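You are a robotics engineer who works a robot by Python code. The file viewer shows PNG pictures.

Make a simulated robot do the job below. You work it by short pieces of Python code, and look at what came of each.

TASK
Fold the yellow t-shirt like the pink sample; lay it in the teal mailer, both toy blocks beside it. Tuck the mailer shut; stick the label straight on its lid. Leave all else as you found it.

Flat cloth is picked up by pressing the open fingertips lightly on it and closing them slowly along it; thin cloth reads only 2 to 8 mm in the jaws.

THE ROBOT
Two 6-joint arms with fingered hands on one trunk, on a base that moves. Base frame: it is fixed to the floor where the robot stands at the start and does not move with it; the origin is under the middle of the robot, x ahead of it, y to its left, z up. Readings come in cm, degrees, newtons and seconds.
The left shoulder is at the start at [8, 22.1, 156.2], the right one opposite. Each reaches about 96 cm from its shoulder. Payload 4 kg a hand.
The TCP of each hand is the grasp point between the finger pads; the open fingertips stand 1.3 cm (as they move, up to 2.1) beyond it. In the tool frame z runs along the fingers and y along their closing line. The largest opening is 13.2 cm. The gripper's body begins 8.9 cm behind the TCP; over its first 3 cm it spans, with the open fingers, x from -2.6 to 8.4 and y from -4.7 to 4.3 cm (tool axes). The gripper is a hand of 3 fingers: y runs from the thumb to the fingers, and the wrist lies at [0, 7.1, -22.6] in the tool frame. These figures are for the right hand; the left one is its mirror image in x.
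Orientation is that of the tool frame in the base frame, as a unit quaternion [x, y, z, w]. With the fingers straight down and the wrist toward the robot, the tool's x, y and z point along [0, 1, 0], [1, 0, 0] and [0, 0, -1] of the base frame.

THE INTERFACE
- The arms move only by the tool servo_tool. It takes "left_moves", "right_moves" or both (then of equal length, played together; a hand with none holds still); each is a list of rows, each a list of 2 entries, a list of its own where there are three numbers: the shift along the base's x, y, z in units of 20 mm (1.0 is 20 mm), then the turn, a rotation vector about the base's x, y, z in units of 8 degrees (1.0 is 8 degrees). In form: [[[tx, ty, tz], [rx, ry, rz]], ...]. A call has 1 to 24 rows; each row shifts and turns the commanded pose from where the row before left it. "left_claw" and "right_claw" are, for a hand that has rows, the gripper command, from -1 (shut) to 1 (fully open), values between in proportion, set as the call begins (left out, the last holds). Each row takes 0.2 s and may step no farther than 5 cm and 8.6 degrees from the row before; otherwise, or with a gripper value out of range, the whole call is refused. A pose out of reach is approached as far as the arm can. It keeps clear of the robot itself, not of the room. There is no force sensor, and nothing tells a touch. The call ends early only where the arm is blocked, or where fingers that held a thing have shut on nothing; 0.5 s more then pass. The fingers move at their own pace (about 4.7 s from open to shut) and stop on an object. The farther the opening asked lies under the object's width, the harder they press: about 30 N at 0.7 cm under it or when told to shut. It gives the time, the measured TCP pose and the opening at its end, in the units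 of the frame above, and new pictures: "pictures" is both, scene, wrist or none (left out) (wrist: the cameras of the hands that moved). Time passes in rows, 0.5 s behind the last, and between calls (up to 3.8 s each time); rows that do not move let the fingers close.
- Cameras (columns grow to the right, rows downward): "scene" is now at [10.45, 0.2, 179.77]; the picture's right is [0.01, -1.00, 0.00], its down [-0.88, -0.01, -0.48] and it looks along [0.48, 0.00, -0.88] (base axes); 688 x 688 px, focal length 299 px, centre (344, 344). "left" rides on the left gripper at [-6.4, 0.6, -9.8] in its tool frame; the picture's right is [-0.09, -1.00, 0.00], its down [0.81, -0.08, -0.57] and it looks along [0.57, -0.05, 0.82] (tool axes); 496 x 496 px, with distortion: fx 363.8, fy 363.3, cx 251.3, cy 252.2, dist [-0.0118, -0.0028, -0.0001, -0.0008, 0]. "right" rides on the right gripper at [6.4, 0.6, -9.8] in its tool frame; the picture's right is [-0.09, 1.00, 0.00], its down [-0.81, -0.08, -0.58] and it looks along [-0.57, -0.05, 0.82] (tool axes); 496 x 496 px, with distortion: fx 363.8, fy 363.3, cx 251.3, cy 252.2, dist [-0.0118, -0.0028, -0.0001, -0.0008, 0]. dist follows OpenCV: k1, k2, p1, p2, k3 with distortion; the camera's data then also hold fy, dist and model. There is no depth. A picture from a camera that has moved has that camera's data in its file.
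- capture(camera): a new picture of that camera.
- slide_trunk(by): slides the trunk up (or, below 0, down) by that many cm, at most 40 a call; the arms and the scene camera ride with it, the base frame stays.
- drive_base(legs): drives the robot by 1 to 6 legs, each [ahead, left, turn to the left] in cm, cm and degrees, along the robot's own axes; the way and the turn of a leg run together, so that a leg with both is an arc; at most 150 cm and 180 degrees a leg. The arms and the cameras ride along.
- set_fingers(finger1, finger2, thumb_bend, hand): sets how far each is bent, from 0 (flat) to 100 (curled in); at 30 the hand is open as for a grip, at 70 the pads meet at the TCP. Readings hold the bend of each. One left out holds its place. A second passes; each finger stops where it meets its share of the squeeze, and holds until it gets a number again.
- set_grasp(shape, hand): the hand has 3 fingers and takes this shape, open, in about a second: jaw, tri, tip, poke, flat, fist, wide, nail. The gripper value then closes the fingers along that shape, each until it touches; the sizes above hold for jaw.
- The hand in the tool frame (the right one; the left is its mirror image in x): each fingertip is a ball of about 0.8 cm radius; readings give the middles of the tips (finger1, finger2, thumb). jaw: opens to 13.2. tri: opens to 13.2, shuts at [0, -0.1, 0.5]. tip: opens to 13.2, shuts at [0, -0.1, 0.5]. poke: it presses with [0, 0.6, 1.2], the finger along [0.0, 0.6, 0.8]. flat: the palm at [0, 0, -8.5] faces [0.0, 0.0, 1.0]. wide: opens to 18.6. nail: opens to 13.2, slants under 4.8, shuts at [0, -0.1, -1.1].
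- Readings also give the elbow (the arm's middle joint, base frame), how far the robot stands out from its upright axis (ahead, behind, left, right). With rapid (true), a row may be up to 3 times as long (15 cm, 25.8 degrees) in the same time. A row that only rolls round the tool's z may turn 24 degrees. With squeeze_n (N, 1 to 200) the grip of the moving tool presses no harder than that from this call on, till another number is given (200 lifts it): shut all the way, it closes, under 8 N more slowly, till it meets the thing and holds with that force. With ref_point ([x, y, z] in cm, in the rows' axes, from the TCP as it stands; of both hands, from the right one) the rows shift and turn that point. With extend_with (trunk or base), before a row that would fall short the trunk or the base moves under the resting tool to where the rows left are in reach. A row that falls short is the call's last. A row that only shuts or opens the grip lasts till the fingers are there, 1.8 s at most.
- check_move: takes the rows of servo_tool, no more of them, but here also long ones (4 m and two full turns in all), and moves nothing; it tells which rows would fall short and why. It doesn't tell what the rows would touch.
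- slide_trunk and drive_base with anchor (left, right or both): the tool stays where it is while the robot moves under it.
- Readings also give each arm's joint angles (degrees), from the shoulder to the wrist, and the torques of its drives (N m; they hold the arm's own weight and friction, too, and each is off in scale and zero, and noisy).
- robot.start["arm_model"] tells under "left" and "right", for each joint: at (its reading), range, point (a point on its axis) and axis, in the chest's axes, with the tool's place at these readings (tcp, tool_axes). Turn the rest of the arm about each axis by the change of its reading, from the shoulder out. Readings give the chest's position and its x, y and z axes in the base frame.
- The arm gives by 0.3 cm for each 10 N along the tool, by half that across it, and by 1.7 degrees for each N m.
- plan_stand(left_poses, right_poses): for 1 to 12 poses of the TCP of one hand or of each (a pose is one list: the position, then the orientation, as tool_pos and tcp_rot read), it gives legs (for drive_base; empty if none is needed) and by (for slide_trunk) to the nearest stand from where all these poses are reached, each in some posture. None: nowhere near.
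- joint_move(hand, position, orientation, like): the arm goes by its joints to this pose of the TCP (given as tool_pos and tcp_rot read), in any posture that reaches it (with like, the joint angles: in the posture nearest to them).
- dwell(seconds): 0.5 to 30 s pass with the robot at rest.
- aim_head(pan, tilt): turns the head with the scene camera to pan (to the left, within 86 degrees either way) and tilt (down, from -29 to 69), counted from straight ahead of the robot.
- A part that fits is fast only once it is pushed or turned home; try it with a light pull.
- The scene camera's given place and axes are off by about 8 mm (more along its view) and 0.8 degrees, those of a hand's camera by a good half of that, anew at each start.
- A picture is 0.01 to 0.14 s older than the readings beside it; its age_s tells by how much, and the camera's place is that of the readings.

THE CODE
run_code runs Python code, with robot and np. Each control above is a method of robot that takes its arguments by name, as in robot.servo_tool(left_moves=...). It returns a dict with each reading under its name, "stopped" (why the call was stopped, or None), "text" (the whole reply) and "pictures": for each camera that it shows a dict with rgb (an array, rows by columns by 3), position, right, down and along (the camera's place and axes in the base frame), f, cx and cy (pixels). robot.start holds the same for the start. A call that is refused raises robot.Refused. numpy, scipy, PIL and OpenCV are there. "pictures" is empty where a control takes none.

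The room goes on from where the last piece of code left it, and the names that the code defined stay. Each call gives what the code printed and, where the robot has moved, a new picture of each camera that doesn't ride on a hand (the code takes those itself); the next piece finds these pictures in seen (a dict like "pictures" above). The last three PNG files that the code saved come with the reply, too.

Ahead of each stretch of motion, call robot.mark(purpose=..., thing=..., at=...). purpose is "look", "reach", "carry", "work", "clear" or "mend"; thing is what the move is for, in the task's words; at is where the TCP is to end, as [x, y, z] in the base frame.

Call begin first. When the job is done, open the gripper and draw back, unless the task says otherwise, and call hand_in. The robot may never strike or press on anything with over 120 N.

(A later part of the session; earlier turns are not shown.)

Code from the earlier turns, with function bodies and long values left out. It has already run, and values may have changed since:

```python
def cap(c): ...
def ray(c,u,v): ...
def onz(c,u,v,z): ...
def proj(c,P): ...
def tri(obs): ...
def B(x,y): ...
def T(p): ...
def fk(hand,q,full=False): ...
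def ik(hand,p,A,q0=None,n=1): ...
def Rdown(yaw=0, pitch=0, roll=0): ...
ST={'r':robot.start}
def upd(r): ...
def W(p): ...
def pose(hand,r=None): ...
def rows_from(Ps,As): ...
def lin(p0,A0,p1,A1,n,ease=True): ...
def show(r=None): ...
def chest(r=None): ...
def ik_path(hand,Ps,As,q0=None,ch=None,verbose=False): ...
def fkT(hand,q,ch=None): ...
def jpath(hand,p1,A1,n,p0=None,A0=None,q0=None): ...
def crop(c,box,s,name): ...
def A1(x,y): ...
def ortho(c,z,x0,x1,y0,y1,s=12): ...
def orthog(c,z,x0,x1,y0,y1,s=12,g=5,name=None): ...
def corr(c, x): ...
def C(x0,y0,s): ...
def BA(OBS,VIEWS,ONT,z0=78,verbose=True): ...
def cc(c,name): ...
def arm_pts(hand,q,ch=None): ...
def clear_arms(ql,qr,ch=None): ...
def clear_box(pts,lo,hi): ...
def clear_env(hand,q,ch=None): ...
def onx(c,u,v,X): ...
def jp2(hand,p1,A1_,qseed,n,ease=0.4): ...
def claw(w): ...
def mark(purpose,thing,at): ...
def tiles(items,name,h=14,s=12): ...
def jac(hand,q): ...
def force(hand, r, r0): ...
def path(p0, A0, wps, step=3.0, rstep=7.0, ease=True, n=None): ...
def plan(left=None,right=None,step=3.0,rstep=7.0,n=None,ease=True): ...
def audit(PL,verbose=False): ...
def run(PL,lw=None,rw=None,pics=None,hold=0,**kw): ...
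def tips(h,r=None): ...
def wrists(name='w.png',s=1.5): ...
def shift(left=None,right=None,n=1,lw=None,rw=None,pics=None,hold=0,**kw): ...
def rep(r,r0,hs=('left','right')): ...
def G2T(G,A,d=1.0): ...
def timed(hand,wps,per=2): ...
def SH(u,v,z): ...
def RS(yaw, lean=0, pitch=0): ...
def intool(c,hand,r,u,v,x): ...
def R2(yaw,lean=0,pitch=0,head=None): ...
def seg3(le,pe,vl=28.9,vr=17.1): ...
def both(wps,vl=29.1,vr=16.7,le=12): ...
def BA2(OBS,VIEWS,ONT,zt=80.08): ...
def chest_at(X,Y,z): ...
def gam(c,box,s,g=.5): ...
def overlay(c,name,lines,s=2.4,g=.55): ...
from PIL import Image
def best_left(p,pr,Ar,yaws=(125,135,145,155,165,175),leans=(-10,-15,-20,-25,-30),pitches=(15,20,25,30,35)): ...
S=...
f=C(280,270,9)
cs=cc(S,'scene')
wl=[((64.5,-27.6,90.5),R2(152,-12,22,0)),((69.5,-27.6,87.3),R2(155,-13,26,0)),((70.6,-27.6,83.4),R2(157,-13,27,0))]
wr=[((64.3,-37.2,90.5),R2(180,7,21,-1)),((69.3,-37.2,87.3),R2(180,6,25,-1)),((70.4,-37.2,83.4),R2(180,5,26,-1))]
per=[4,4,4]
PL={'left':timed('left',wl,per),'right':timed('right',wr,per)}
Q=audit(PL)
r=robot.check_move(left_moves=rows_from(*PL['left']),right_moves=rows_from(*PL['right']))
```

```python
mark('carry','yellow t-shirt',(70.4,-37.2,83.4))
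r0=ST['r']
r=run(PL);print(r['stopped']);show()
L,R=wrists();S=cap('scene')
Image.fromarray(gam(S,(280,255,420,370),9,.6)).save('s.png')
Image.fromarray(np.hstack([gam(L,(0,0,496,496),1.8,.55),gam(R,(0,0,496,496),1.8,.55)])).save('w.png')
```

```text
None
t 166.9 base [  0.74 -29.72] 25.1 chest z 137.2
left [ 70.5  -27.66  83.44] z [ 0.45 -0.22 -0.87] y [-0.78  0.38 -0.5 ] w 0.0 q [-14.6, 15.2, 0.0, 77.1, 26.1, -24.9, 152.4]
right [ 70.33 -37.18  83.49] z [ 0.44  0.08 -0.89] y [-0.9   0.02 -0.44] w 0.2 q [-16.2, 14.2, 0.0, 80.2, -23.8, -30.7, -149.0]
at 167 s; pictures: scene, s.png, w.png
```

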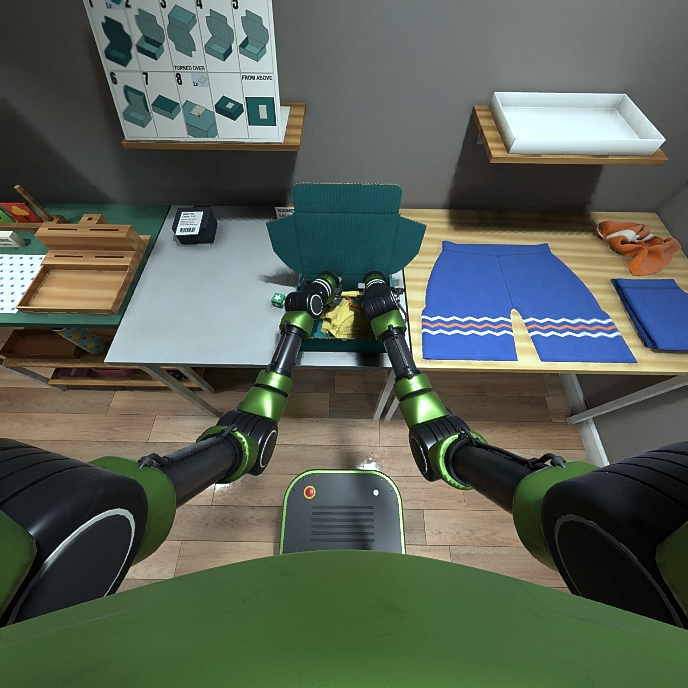

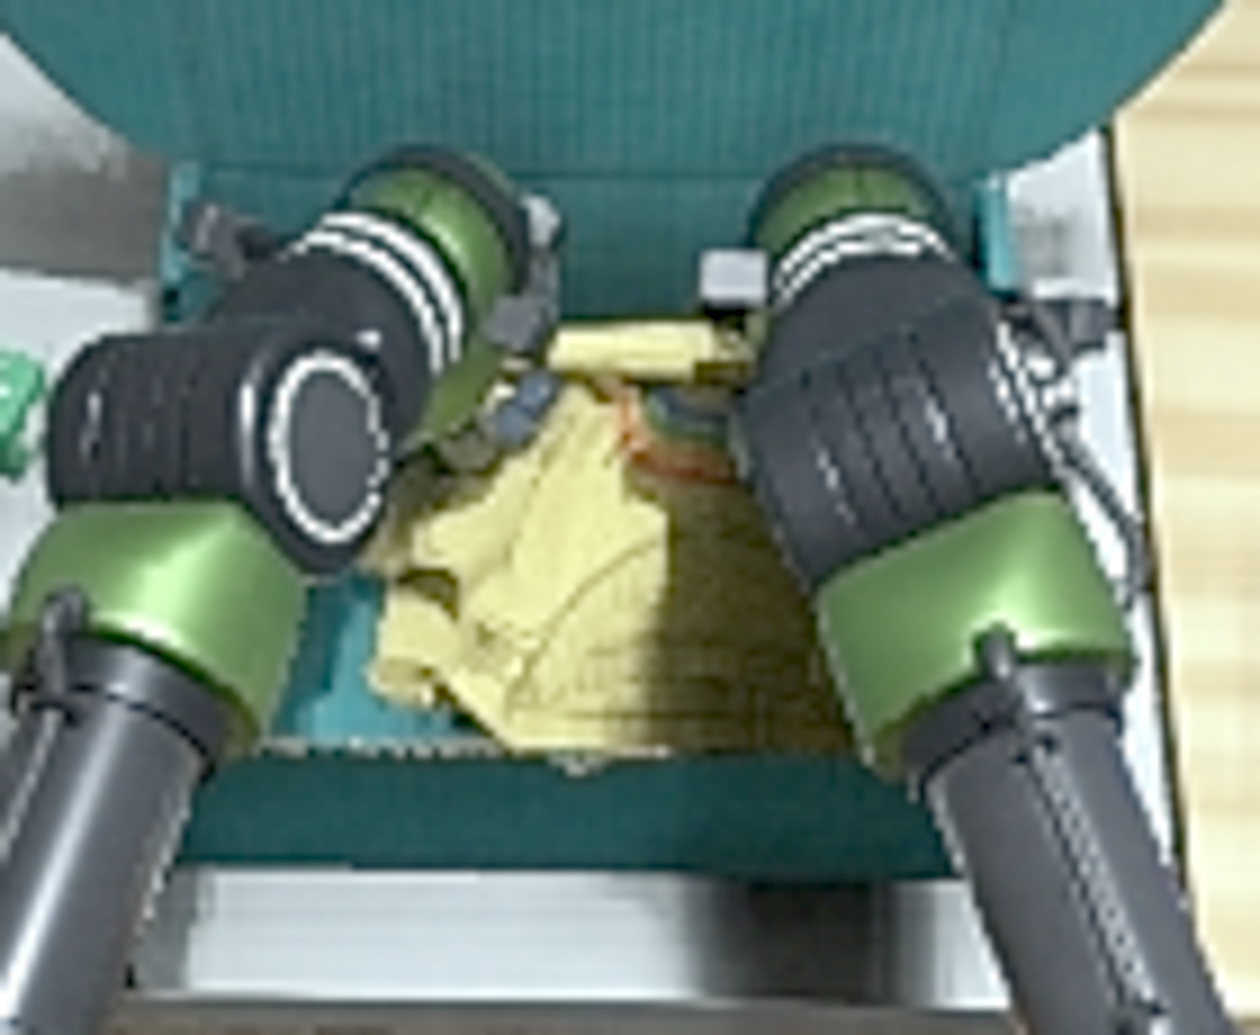

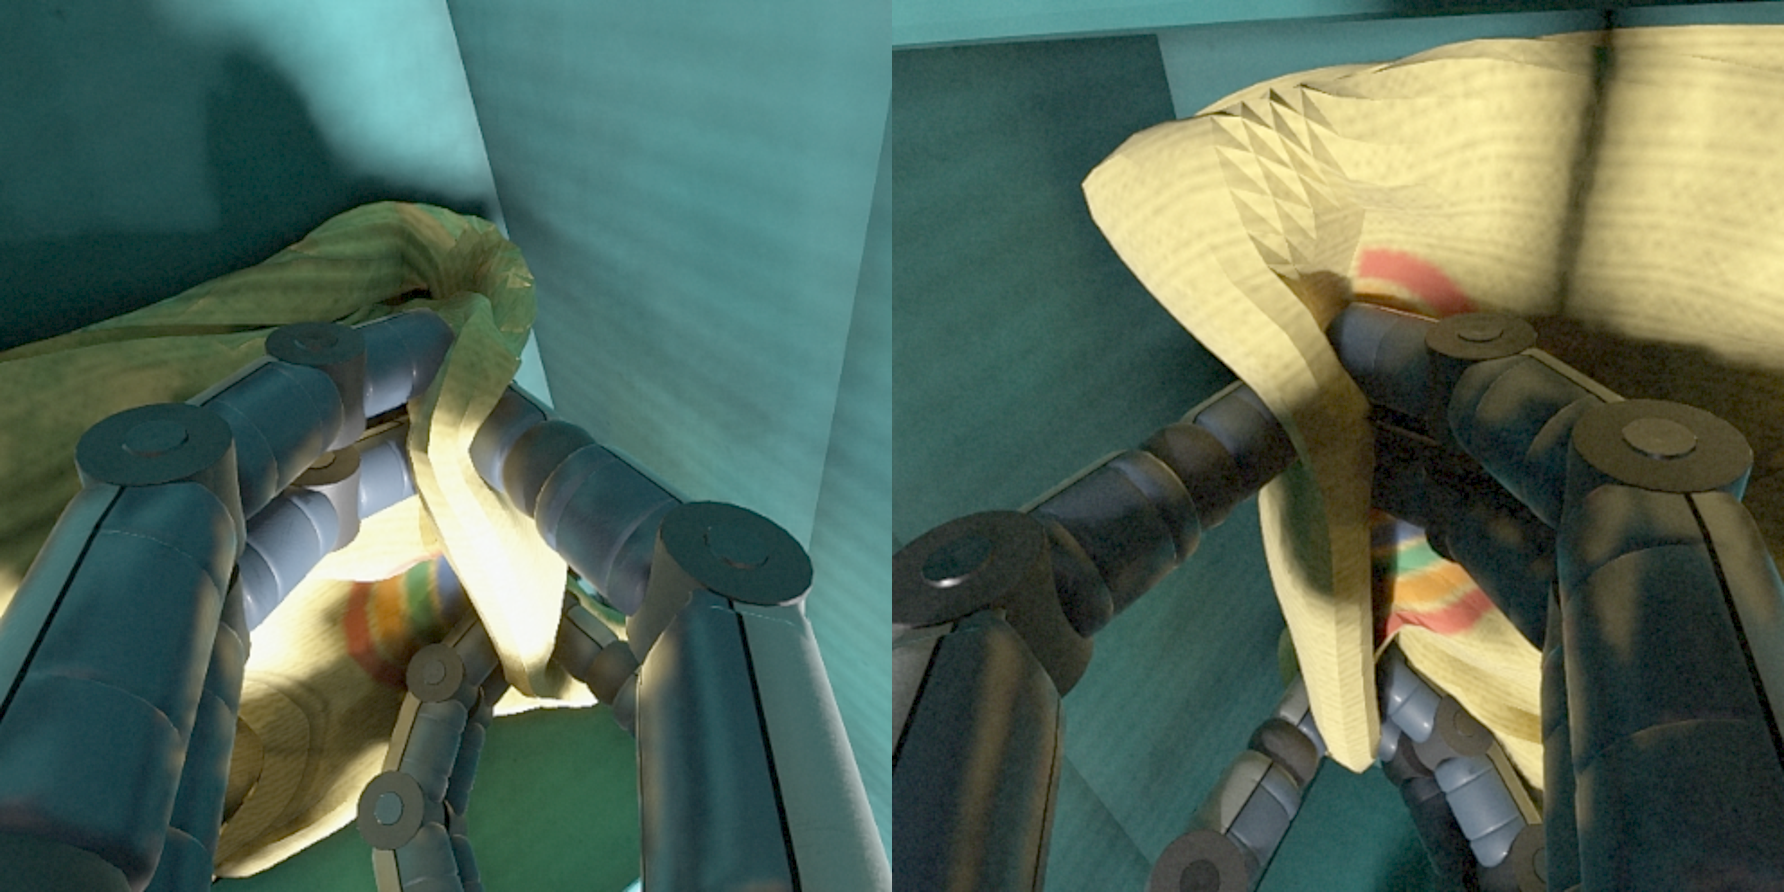

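```python
cl=cc(L,'left');cr=cc(R,'right');cs=cc(S,'scene')
for uv in ((1085,185),(1210,112),(1300,75),(1450,48),(1600,33),(1780,25)):
    print('R',uv,[T(onz(cr,(uv[0]-893)/1.8,uv[1]/1.8,z)) for z in (81,82.5,84)])
for uv in ((0,352),(280,252),(385,203),(490,222),(533,280)):
    print('L',uv,[T(onz(cl,uv[0]/1.8,uv[1]/1.8,z)) for z in (81,82.5,84)])
f=C(280,255,9)
for uv in ((360,555),(372,680),(415,705),(500,745),(455,575),(510,715),(600,325),(690,478),(660,540)):
    print('S',uv,[T(onz(cs,*f(*uv),z)) for z in (81,83)])
box=[(52.1,-16.7,80.35),(74.1,-16.7,80.35),(74.1,-43.2,80.35),(52.1,-43.2,80.35),(52.1,-16.7,80.35)]
dense=lambda P,n=12:[np.array(a)+(np.array(b)-np.array(a))*t for a,b in zip(P[:-1],P[1:]) for t in np.linspace(0,1,n)]
Image.fromarray(orthog(cs,81.5,48,78,-48,-12,30,g=5)).save('o.png')
```

```text
R (1085, 185) [array([ 76.44, -40.42,  81.  ]), array([ 74.75, -40.96,  82.5 ]), array([ 73.07, -41.5 ,  84.  ])]
R (1210, 112) [array([ 72.84, -41.77,  81.  ]), array([ 71.69, -42.11,  82.5 ]), array([ 70.53, -42.45,  84.  ])]
R (1300, 75) [array([ 70.96, -42.28,  81.  ]), array([ 70.08, -42.54,  82.5 ]), array([ 69.21, -42.81,  84.  ])]
R (1450, 48) [array([ 68.5 , -42.54,  81.  ]), array([ 67.99, -42.77,  82.5 ]), array([ 67.48, -42.99,  84.  ])]
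R (1600, 33) [array([ 66.52, -42.63,  81.  ]), array([ 66.3 , -42.84,  82.5 ]), array([ 66.09, -43.06,  84.  ])]
R (1780, 25) [array([ 64.54, -42.63,  81.  ]), array([ 64.61, -42.84,  82.5 ]), array([ 64.69, -43.06,  84.  ])]
L (0, 352) [array([ 65.02, -23.3 ,  81.  ]), array([ 65.46, -22.74,  82.5 ]), array([ 65.9 , -22.18,  84.  ])]
L (280, 252) [array([ 69.56, -24.2 ,  81.  ]), array([ 69.39, -23.52,  82.5 ]), array([ 69.22, -22.84,  84.  ])]
L (385, 203) [array([ 71.67, -24.4 ,  81.  ]), array([ 71.21, -23.69,  82.5 ]), array([ 70.76, -22.99,  84.  ])]
L (490, 222) [array([ 73.57, -25.86,  81.  ]), array([ 72.86, -24.96,  82.5 ]), array([ 72.15, -24.05,  84.  ])]
L (533, 280) [array([ 74.2 , -27.68,  81.  ]), array([ 73.4 , -26.53,  82.5 ]), array([ 72.61, -25.38,  84.  ])]
S (360, 555) [array([ 63.58, -22.28,  81.  ]), array([ 62.26, -22.48,  83.  ])]
S (372, 680) [array([ 58.48, -22.92,  81.  ]), array([ 57.29, -23.1 ,  83.  ])]
S (415, 705) [array([ 57.5 , -24.42,  81.  ]), array([ 56.33, -24.57,  83.  ])]
S (500, 745) [array([ 55.96, -27.35,  81.  ]), array([ 54.83, -27.42,  83.  ])]
S (455, 575) [array([ 62.77, -25.64,  81.  ]), array([ 61.47, -25.75,  83.  ])]
S (510, 715) [array([ 57.13, -27.66,  81.  ]), array([ 55.97, -27.73,  83.  ])]
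S (600, 325) [array([ 73.78, -30.68,  81.  ]), array([ 72.2 , -30.67,  83.  ])]
S (690, 478) [array([ 66.95, -33.91,  81.  ]), array([ 65.54, -33.82,  83.  ])]
S (660, 540) [array([ 64.29, -32.82,  81.  ]), array([ 62.95, -32.76,  83.  ])]
at 167 s; pictures: o.png
```

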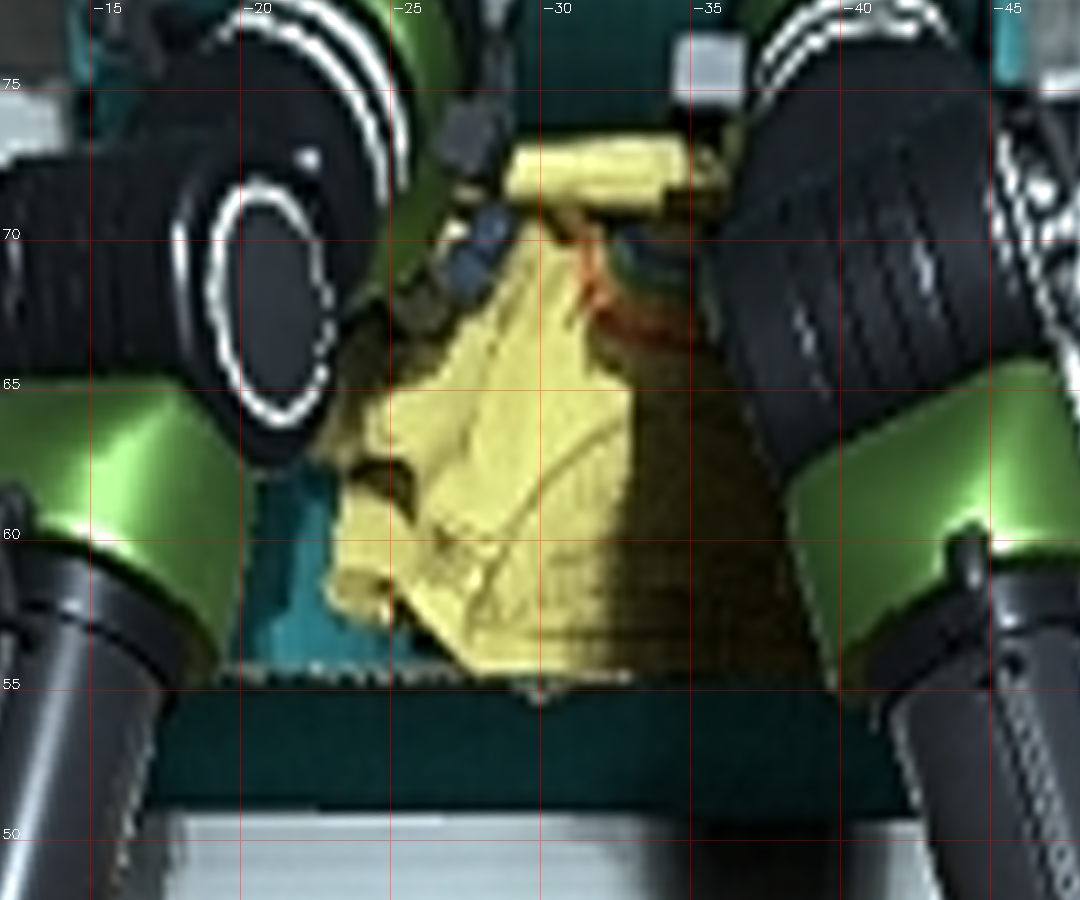

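```python
mark('clear','yellow t-shirt',(52,-45,100))
pl,Al=pose('left');pr,Ar=pose('right')
wl=[((70.1,-27.6,83.6),Al),((68.6,-27.0,89.5),Al),((60,-24,95.5),R2(125,-12,31,0)),((51.5,-22.5,96),R2(90,-10,34,0))]
wr=[((69.9,-37.2,83.7),Ar),((68.4,-37.6,89.5),Ar),((61,-41,97),R2(180,12,26,-1)),((53,-45,100),R2(180,18,26,-1))]
per=[6,4,5,5]
PL={'left':timed('left',wl,per),'right':timed('right',wr,per)}
Q=audit(PL)
r=robot.check_move(left_moves=rows_from(*PL['left']),right_moves=rows_from(*PL['right']));print(r['text'][:200])
if r['text'].startswith('every row'):
    r=run(PL,lw=2.8,rw=2.8);print(r['stopped']);show()
    L,R=wrists();S=cap('scene')
    cl=cc(L,'left');cr=cc(R,'right');cs=cc(S,'scene')
    Image.fromarray(gam(S,(280,255,420,370),9,.6)).save('s.png')
    Image.fromarray(np.hstack([gam(L,(0,0,496,496),1.8,.55),gam(R,(0,0,496,496),1.8,.55)])).save('w.png')
    Image.fromarray(np.hstack([orthog(cs,81.5,48,78,-48,-12,24,g=5),orthog(cl,81.5,48,78,-48,-12,24,g=5)])).save('o.png')
```

```text
left n 20 ikerr 0.0 qend [ -7.  -6.   0. 126.  46. -83.  91.] maxdq 10.0 env {'lid': 1.6, 'wingL': 4.4, 'wingLlow': 3.8, 'wingR': 14.0, 'wallL': 2.2, 'wallR': 13.6, 'wallF': 5.5, 'wallB': 1.7, 'shelf': 29.2}
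right n 20 ikerr 0.9 qend [  -2.   -8.    0.  133.   11.  -59. -172.] maxdq 5.0 env {'lid': 1.4, 'wingL': 18.7, 'wingLlow': 18.7, 'wingR': 4.7, 'wallL': 17.9, 'wallR': 1.3, 'wallF': 6.4, 'wallB': 1.5, 'shelf': 35.1}
arms 4.6
right hand would fall short: row 20 (row 20: joint 6 at its end (1 is at the shoulder); short by 1.9 cm and 1.0 degrees; the last pose is in reach with the trunk moved by -5.0 cm; with extend_with the
at 167 s; pictures: scene
```

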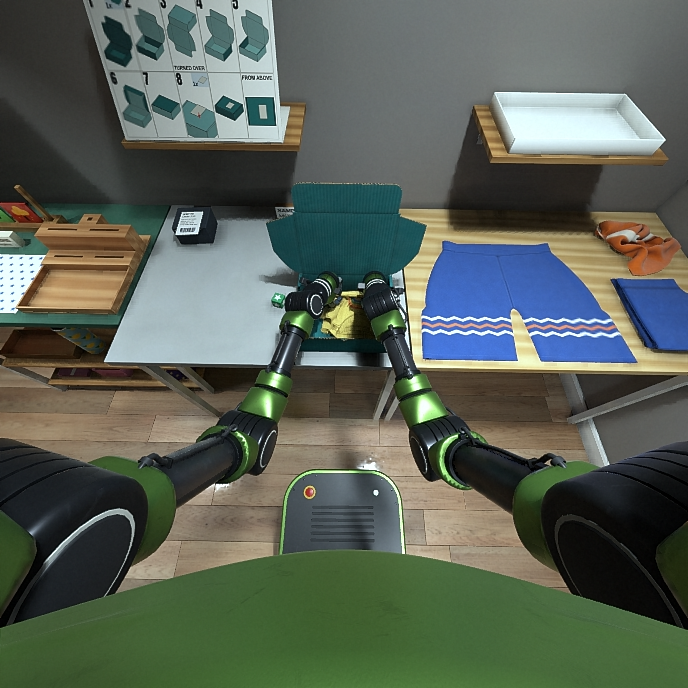

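```python
wr=[((69.9,-37.2,83.7),Ar),((68.4,-37.6,89.5),Ar),((60,-40,96),R2(222,10,30,0)),((51.5,-42,97),R2(262,14,34,0))]
PL={'left':timed('left',wl,per),'right':timed('right',wr,per)}
Q=audit(PL)
r=robot.check_move(left_moves=rows_from(*PL['left']),right_moves=rows_from(*PL['right']));print(r['text'][:200])
def look3(z=81.5):
    global L,R,S,cl,cr,cs
    L=cap('left');R=cap('right');S=cap('scene')
    cl=cc(L,'left');cr=cc(R,'right');cs=cc(S,'scene')
    Image.fromarray(gam(S,(280,255,420,370),9,.6)).save('s.png')
    Image.fromarray(np.hstack([gam(L,(0,0,496,496),1.8,.55),gam(R,(0,0,496,496),1.8,.55)])).save('w.png')
    Image.fromarray(np.hstack([orthog(c,z,48,78,-48,-12,19,g=5) for c in (cs,cl,cr)])).save('o.png')
if r['text'].startswith('every row'):
    mark('clear','yellow t-shirt',(51.5,-42,97))
    r=run(PL,lw=2.8,rw=2.8);print(r['stopped']);show()
    look3()
```

```text
left n 20 ikerr 0.0 qend [ -7.  -6.   0. 126.  46. -83.  91.] maxdq 10.0 env {'lid': 1.6, 'wingL': 4.4, 'wingLlow': 3.8, 'wingR': 14.0, 'wallL': 2.2, 'wallR': 13.6, 'wallF': 5.5, 'wallB': 1.7, 'shelf': 29.2}
right n 20 ikerr 21.12 qend [   4.   -6.    0.  126. -124.   85.  -89.] maxdq 87.0 env {'lid': 1.4, 'wingL': 18.7, 'wingLlow': 18.7, 'wingR': 4.7, 'wallL': 16.2, 'wallR': 1.3, 'wallF': 1.7, 'wallB': 1.5, 'shelf': 35.1}
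arms 4.6
right hand would fall short: row 12, 13, 14, 15, 16, 17, 18, 19, 20 (row 12: joint 6 at its end (1 is at the shoulder); short by 2.0 cm and 8.0 degrees; another posture of the arm reaches the last pos
at 167 s; pictures: scene
```

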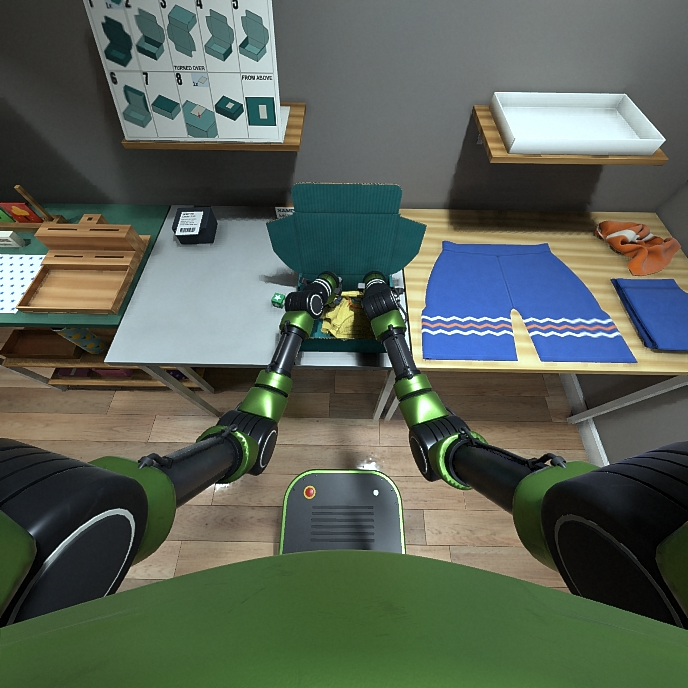

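```python
for yw in (90,120,150,165,180,195):
    q,e=ik_path('right',[np.array((66,-38,90.)),np.array((60,-40,96.)),np.array((52,-42,98.))],[R2((yw+360)/3,6,26,0),R2((2*yw+180)/3,10,28,0),R2(yw,12,30,0)])
    print(yw,q[-1].round(),e.round(2),R2(yw,12,30,0)[:,0].round(2),R2(yw,12,30,0)[:,1].round(2))
```

```text
90 [ -21.    2.    0.  127.  -39. -107.  -80.] [0. 0. 0.] [-0.87  0.   -0.5 ] [-0.1   0.98  0.18]
120 [ -22.   -4.    0.  130.  -38.  -85. -101.] [0. 0. 0.] [-0.7  -0.49 -0.52] [-0.52  0.85 -0.09]
150 [ -18.  -10.    0.  132.  -28.  -64. -127.] [0. 0. 0.] [-0.34 -0.85 -0.41] [-0.8   0.49 -0.34]
165 [ -15.  -12.    0.  132.  -18.  -55. -145.] [0. 0. 0.] [-0.12 -0.94 -0.3 ] [-0.86  0.25 -0.44]
180 [ -12.  -13.    0.  133.   -2.  -49. -167.] [0. 0. 0.] [ 0.1  -0.98 -0.18] [-0.87  0.   -0.5 ]
195 [ -17.  -14.    0.  132.   -6.  -46. -172.] [0.   2.18 4.37] [ 0.32 -0.94 -0.04] [-0.81 -0.25 -0.53]
at 167 s; pictures: none, as the robot has not moved
```

```python
wr=[((69.9,-37.2,83.7),Ar),((68.4,-37.6,89.5),Ar),((60,-41,96.5),R2(165,11,28,0)),((52,-46,99),R2(150,16,30,0))]
PL={'left':timed('left',wl,per),'right':timed('right',wr,per)}
Q=audit(PL)
r=robot.check_move(left_moves=rows_from(*PL['left']),right_moves=rows_from(*PL['right']));print(r['text'][:200])
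if r['text'].startswith('every row'):
    mark('clear','yellow t-shirt',(52,-46,99))
    r=run(PL,lw=2.8,rw=2.8);print(r['stopped']);show()
    look3()
```

```text
left n 20 ikerr 0.0 qend [ -7.  -6.   0. 126.  46. -83.  91.] maxdq 10.0 env {'lid': 1.6, 'wingL': 4.4, 'wingLlow': 3.8, 'wingR': 14.0, 'wallL': 2.2, 'wallR': 13.6, 'wallF': 5.5, 'wallB': 1.7, 'shelf': 29.2}
right n 20 ikerr 0.0 qend [  -7.  -11.    0.  135.  -13.  -61. -137.] maxdq 6.0 env {'lid': 1.4, 'wingL': 18.7, 'wingLlow': 18.7, 'wingR': 4.7, 'wallL': 17.9, 'wallR': 1.3, 'wallF': 6.4, 'wallB': 1.5, 'shelf': 35.1}
arms 4.6
every row is in reach
left fingertips at the last pose, as now bent (base frame): [[57.3, 2.9, 96.0], [55.4, 2.0, 94.7], [56.7, 1.2, 95.7]]
right fingertips at the last pose, as now bent (base frame):
None
t 172.7 base [  0.74 -29.72] 25.1 chest z 137.2
left [ 51.54 -22.52  95.99] z [ 0.55 -0.17 -0.82] y [ 0.1   0.99 -0.14] w 2.88 q [-6.9, -5.5, 0.0, 125.9, 46.1, -83.5, 91.3]
right [ 51.99 -45.99  98.97] z [ 0.48  0.28 -0.83] y [-0.82  0.48 -0.31] w 2.8 q [-6.6, -10.9, 0.0, 134.9, -12.8, -61.2, -137.6]
at 173 s; pictures: scene, s.png, w.png
```

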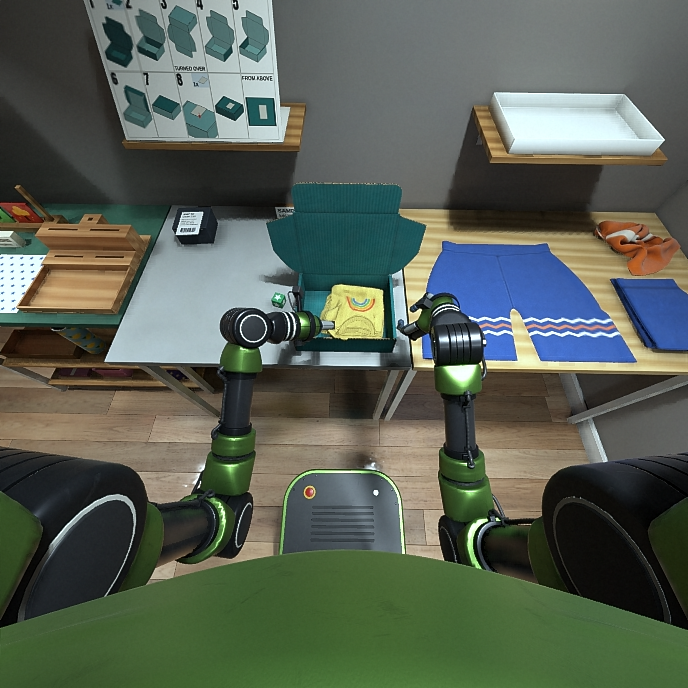

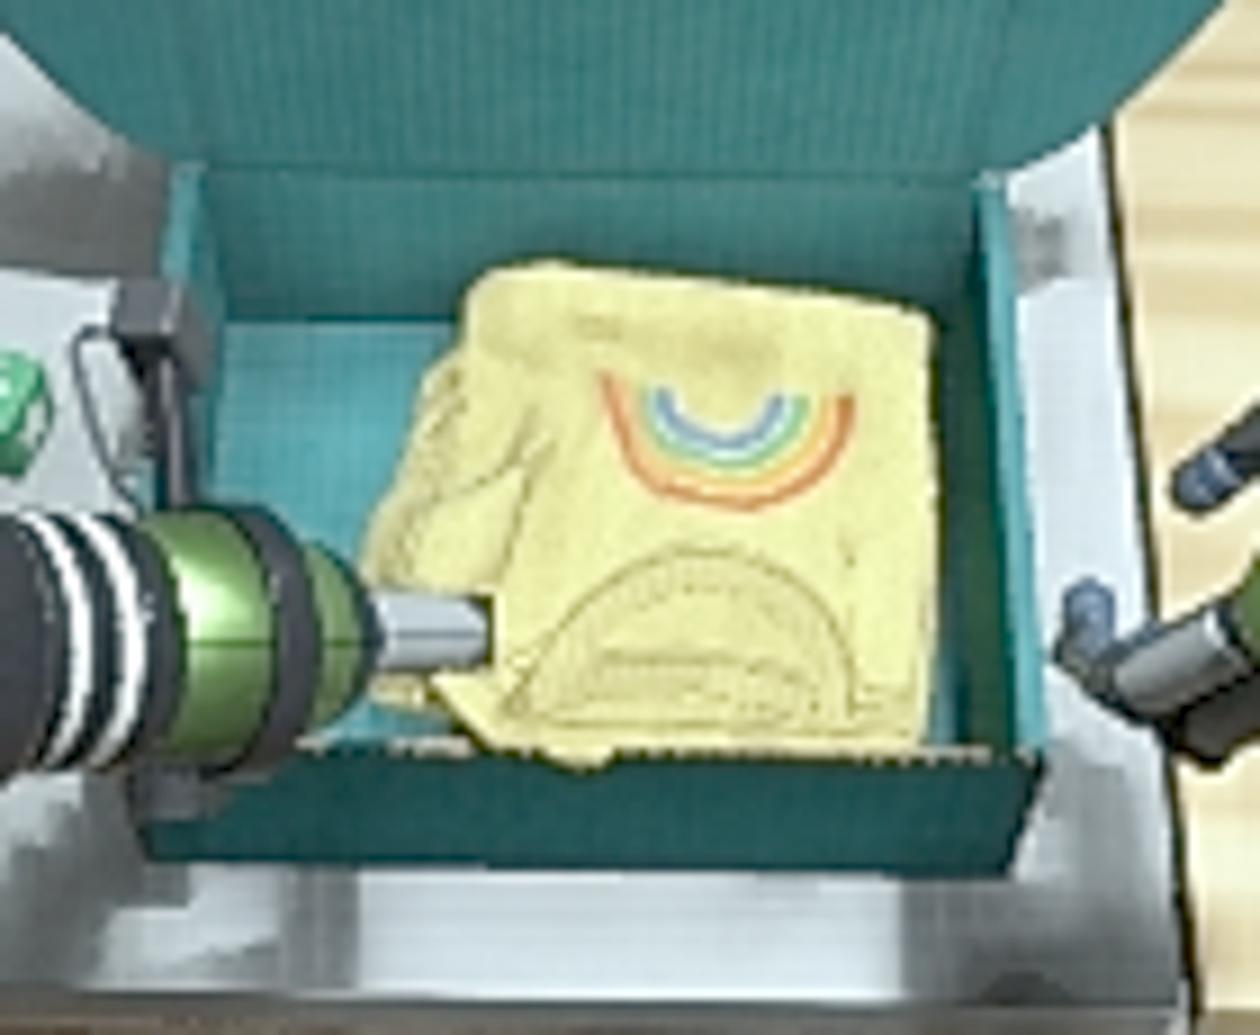

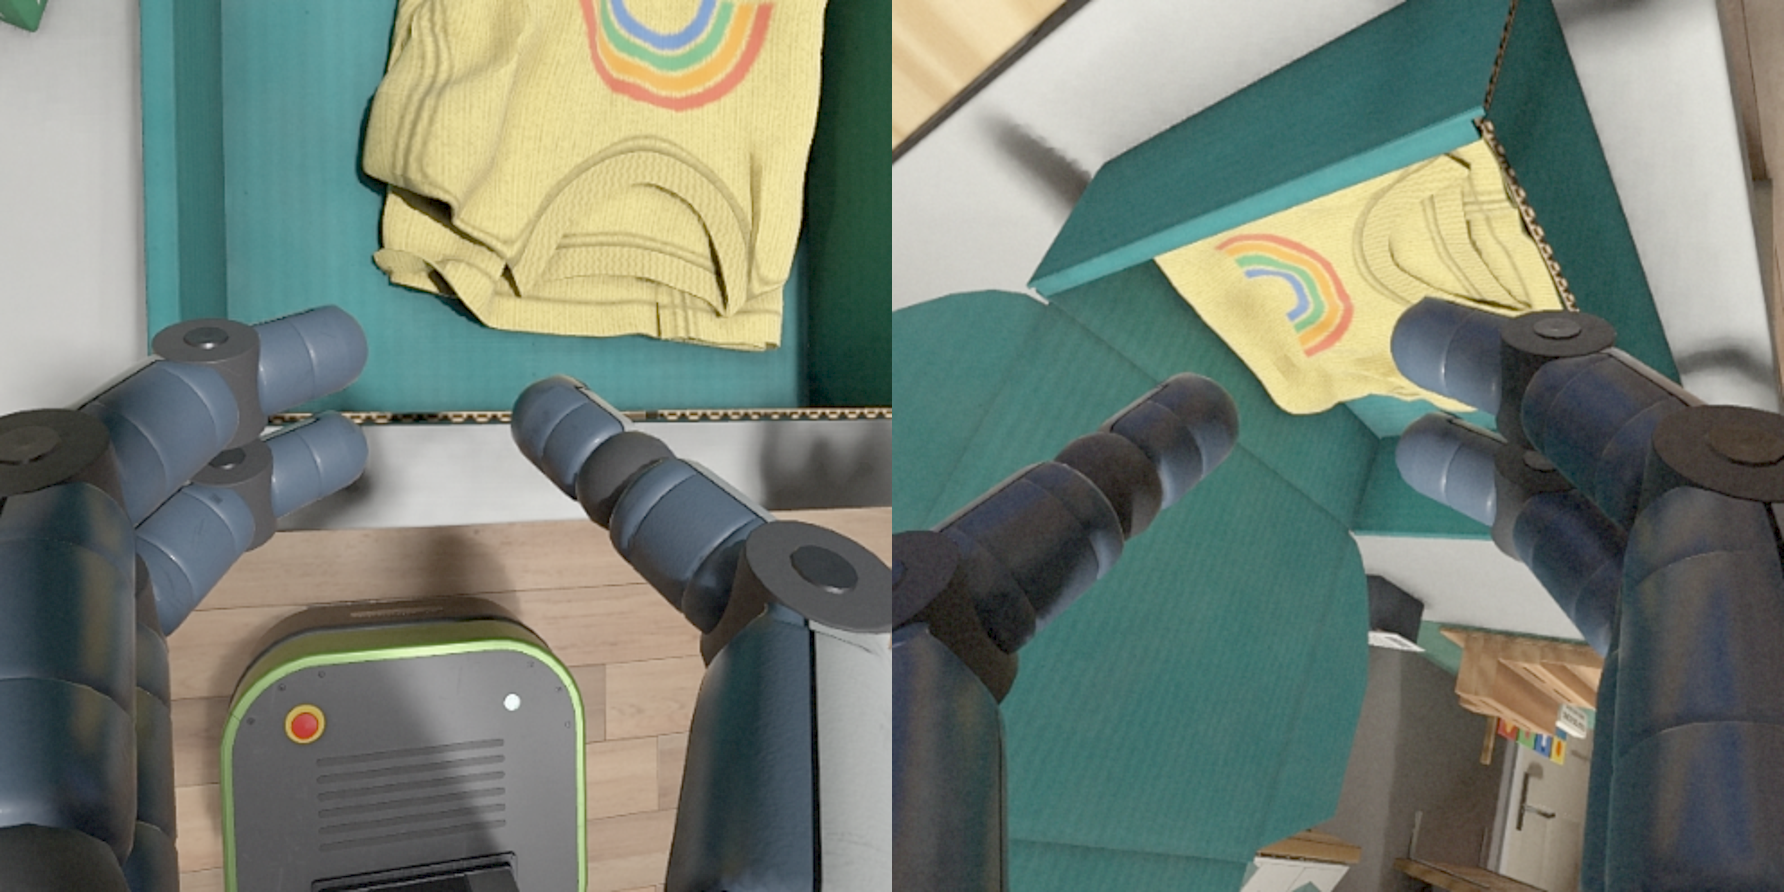

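```python
L41,R41,S41=L,R,S
Image.fromarray(np.hstack([orthog(c,81.8,50,78,-46,-15,28,g=5) for c in (cs,cl)])).save('o2.png')
Image.fromarray(gam(L,(180,0,480,220),5.5,.8)).save('l.png')
Image.fromarray(gam(R,(130,60,400,260),5.5,.7)).save('r.png')
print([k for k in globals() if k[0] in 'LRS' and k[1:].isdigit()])
```

```text
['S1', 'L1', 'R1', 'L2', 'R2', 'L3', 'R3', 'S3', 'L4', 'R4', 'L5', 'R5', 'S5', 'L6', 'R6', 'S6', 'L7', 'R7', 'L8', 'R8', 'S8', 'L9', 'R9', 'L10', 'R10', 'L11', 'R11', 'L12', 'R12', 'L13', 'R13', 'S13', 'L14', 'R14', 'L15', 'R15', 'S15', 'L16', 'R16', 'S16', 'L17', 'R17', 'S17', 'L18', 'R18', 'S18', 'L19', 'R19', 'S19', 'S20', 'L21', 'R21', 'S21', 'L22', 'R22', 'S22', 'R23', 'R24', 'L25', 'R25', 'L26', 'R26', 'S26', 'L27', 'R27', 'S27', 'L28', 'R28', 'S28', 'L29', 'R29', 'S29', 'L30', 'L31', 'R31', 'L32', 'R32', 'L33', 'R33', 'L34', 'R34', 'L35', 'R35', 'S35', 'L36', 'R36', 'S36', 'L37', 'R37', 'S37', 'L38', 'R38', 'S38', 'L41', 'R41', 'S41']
at 173 s; pictures: o2.png, l.png, r.png
```

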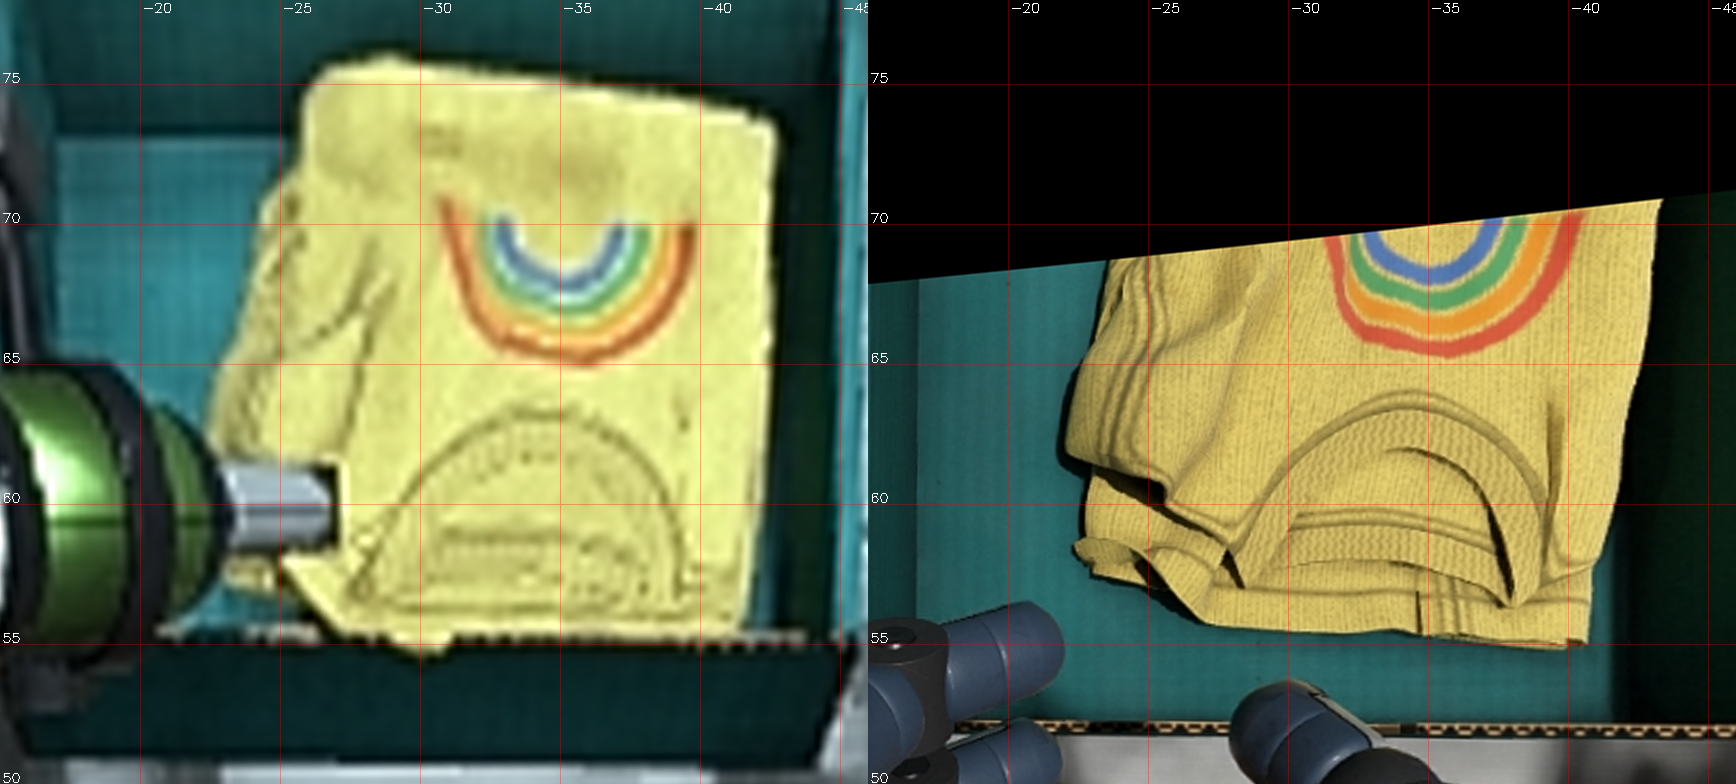

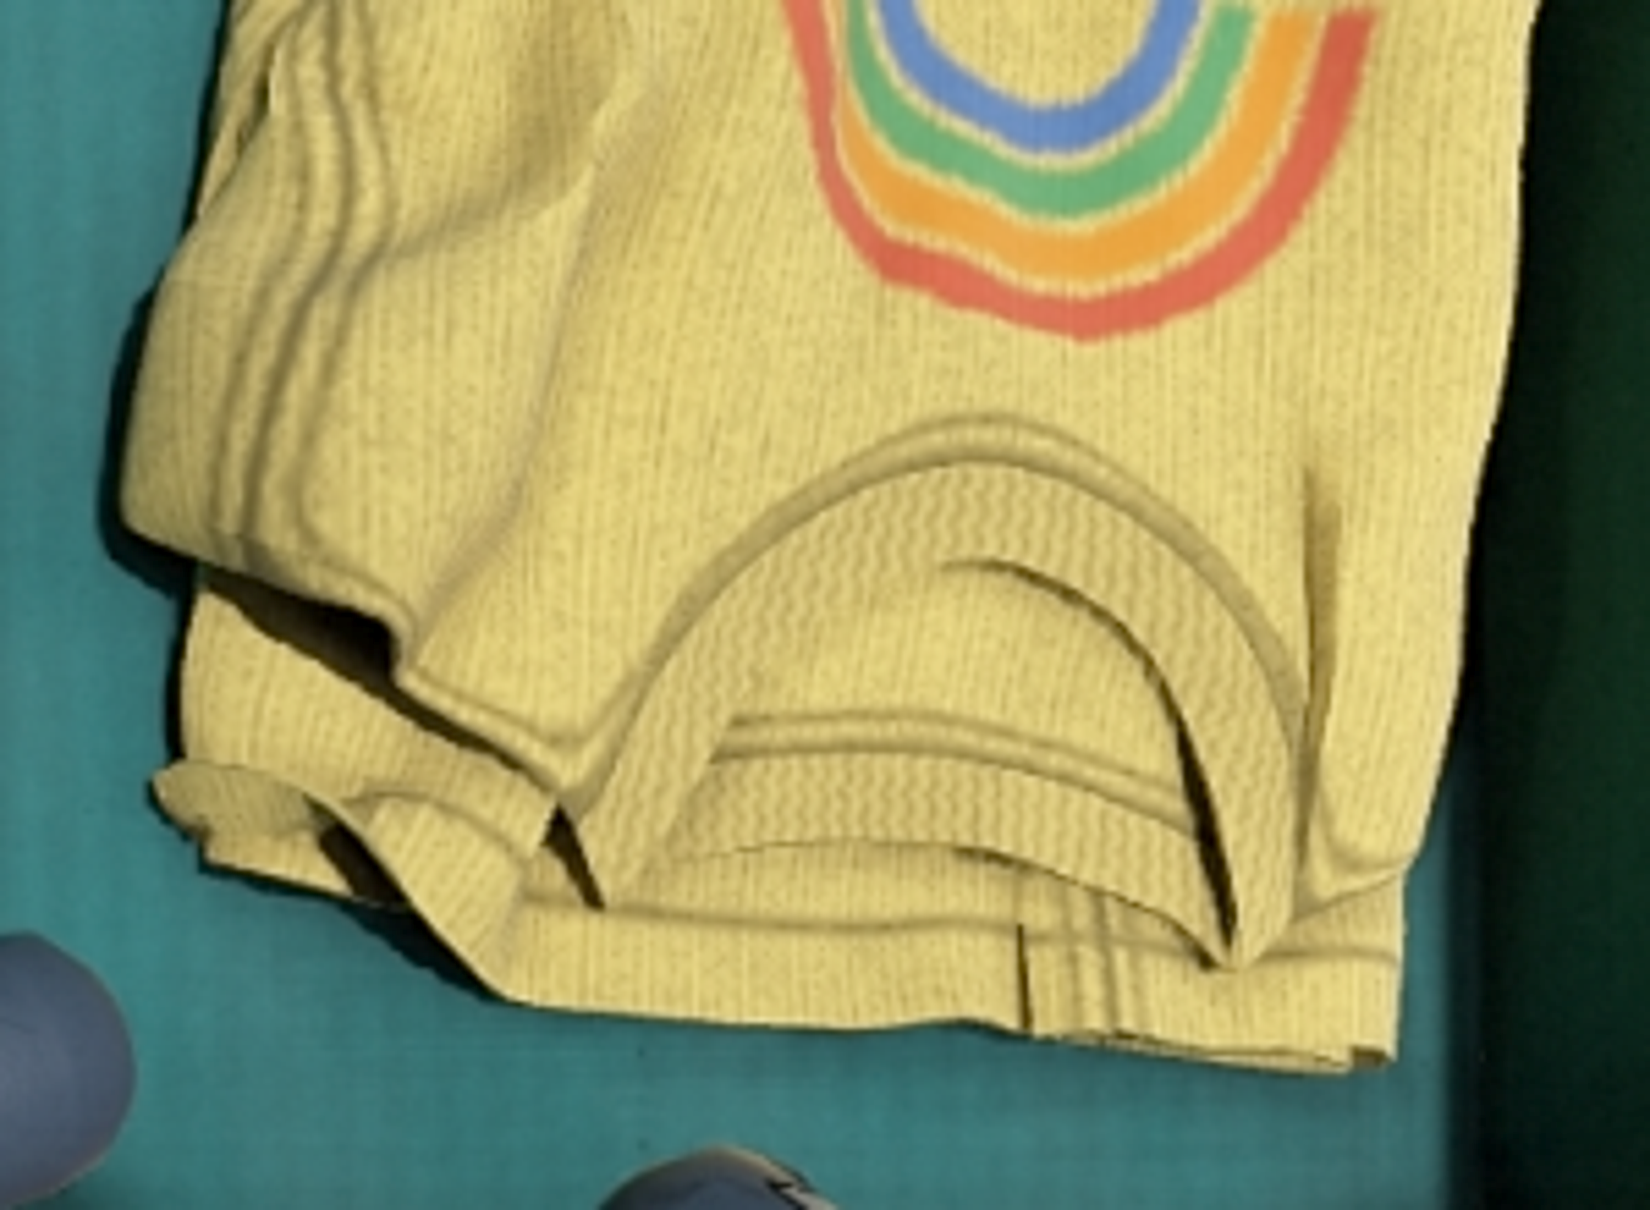

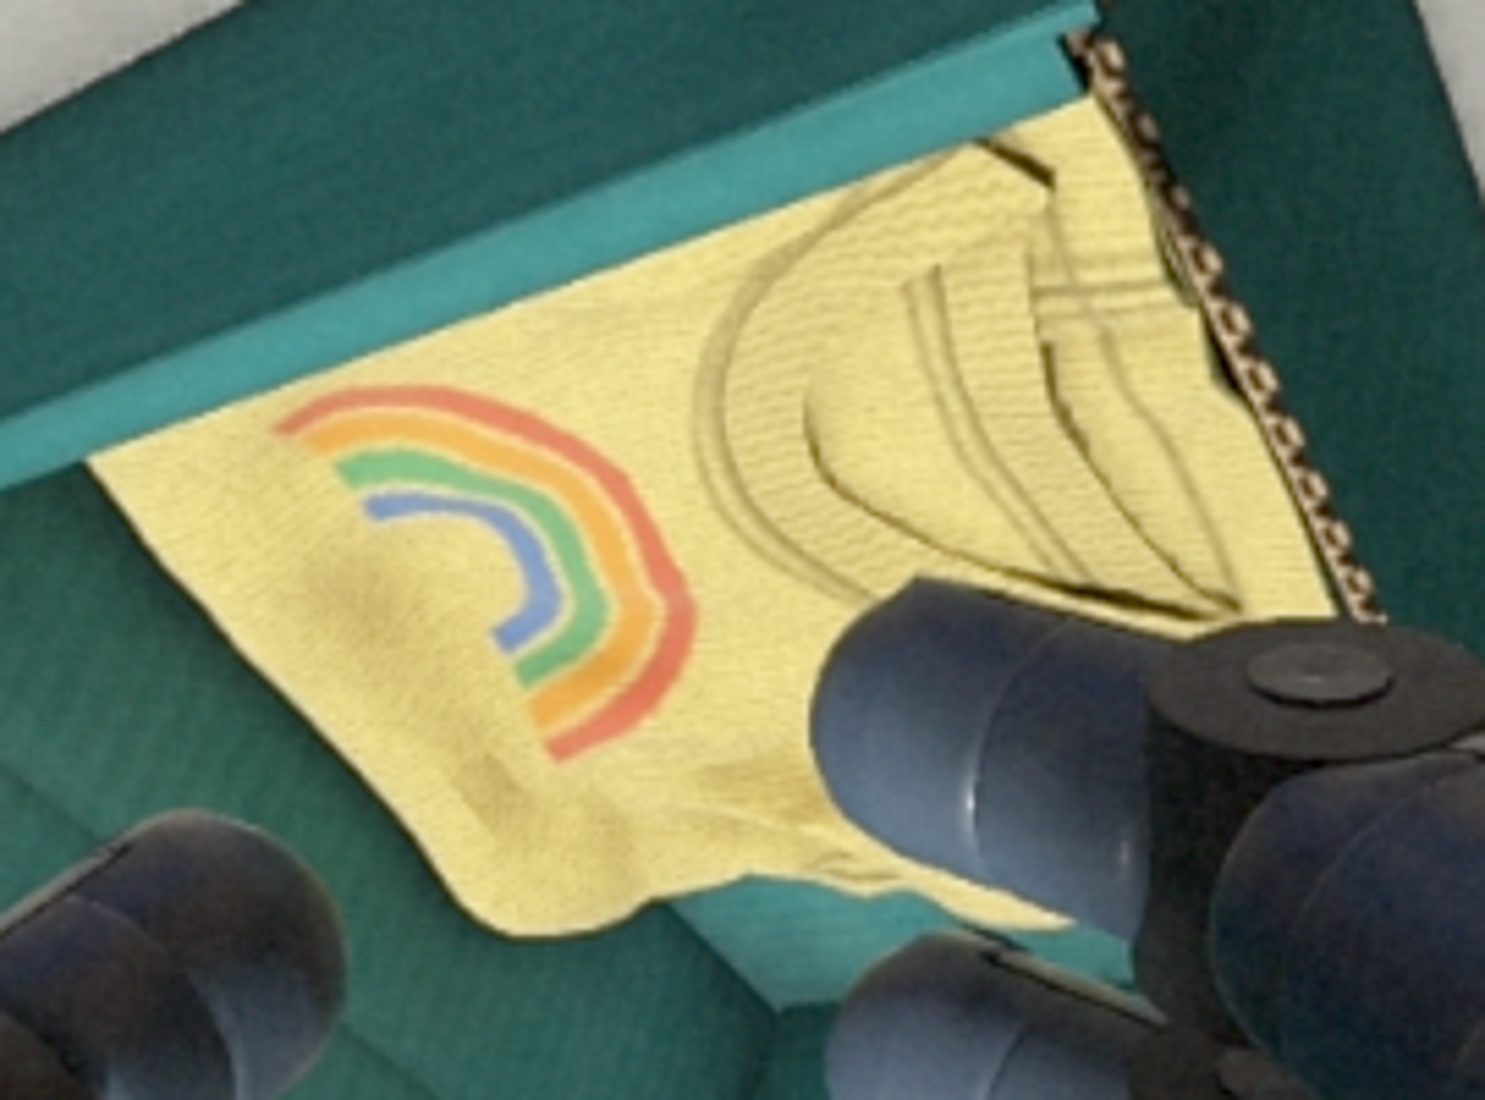

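```python
ims=[]
for nm in ('S21','S22','S26','S27'):
    c=cc(globals()[nm],'scene');print(nm,T(c['position']))
    ims.append(orthog(c,81,48,115,-45,35,7,g=10))
Image.fromarray(np.vstack([np.hstack(ims[:2]),np.hstack(ims[2:])])).save('a.png')
ims=[gam(globals()[n],(0,0,496,496),.9,.7) for n in ('L21','R21','L22','R22','R23','R24','L25','R25')]
Image.fromarray(np.vstack([np.hstack(ims[:4]),np.hstack(ims[4:])])).save('b.png')
```

```text
S21 [ 17.16  19.71 160.21]
S22 [ 17.06  19.73 160.21]
S26 [ 11.16 -30.29 160.2 ]
S27 [ 11.23 -30.16 160.19]
at 173 s; pictures: a.png, b.png
```

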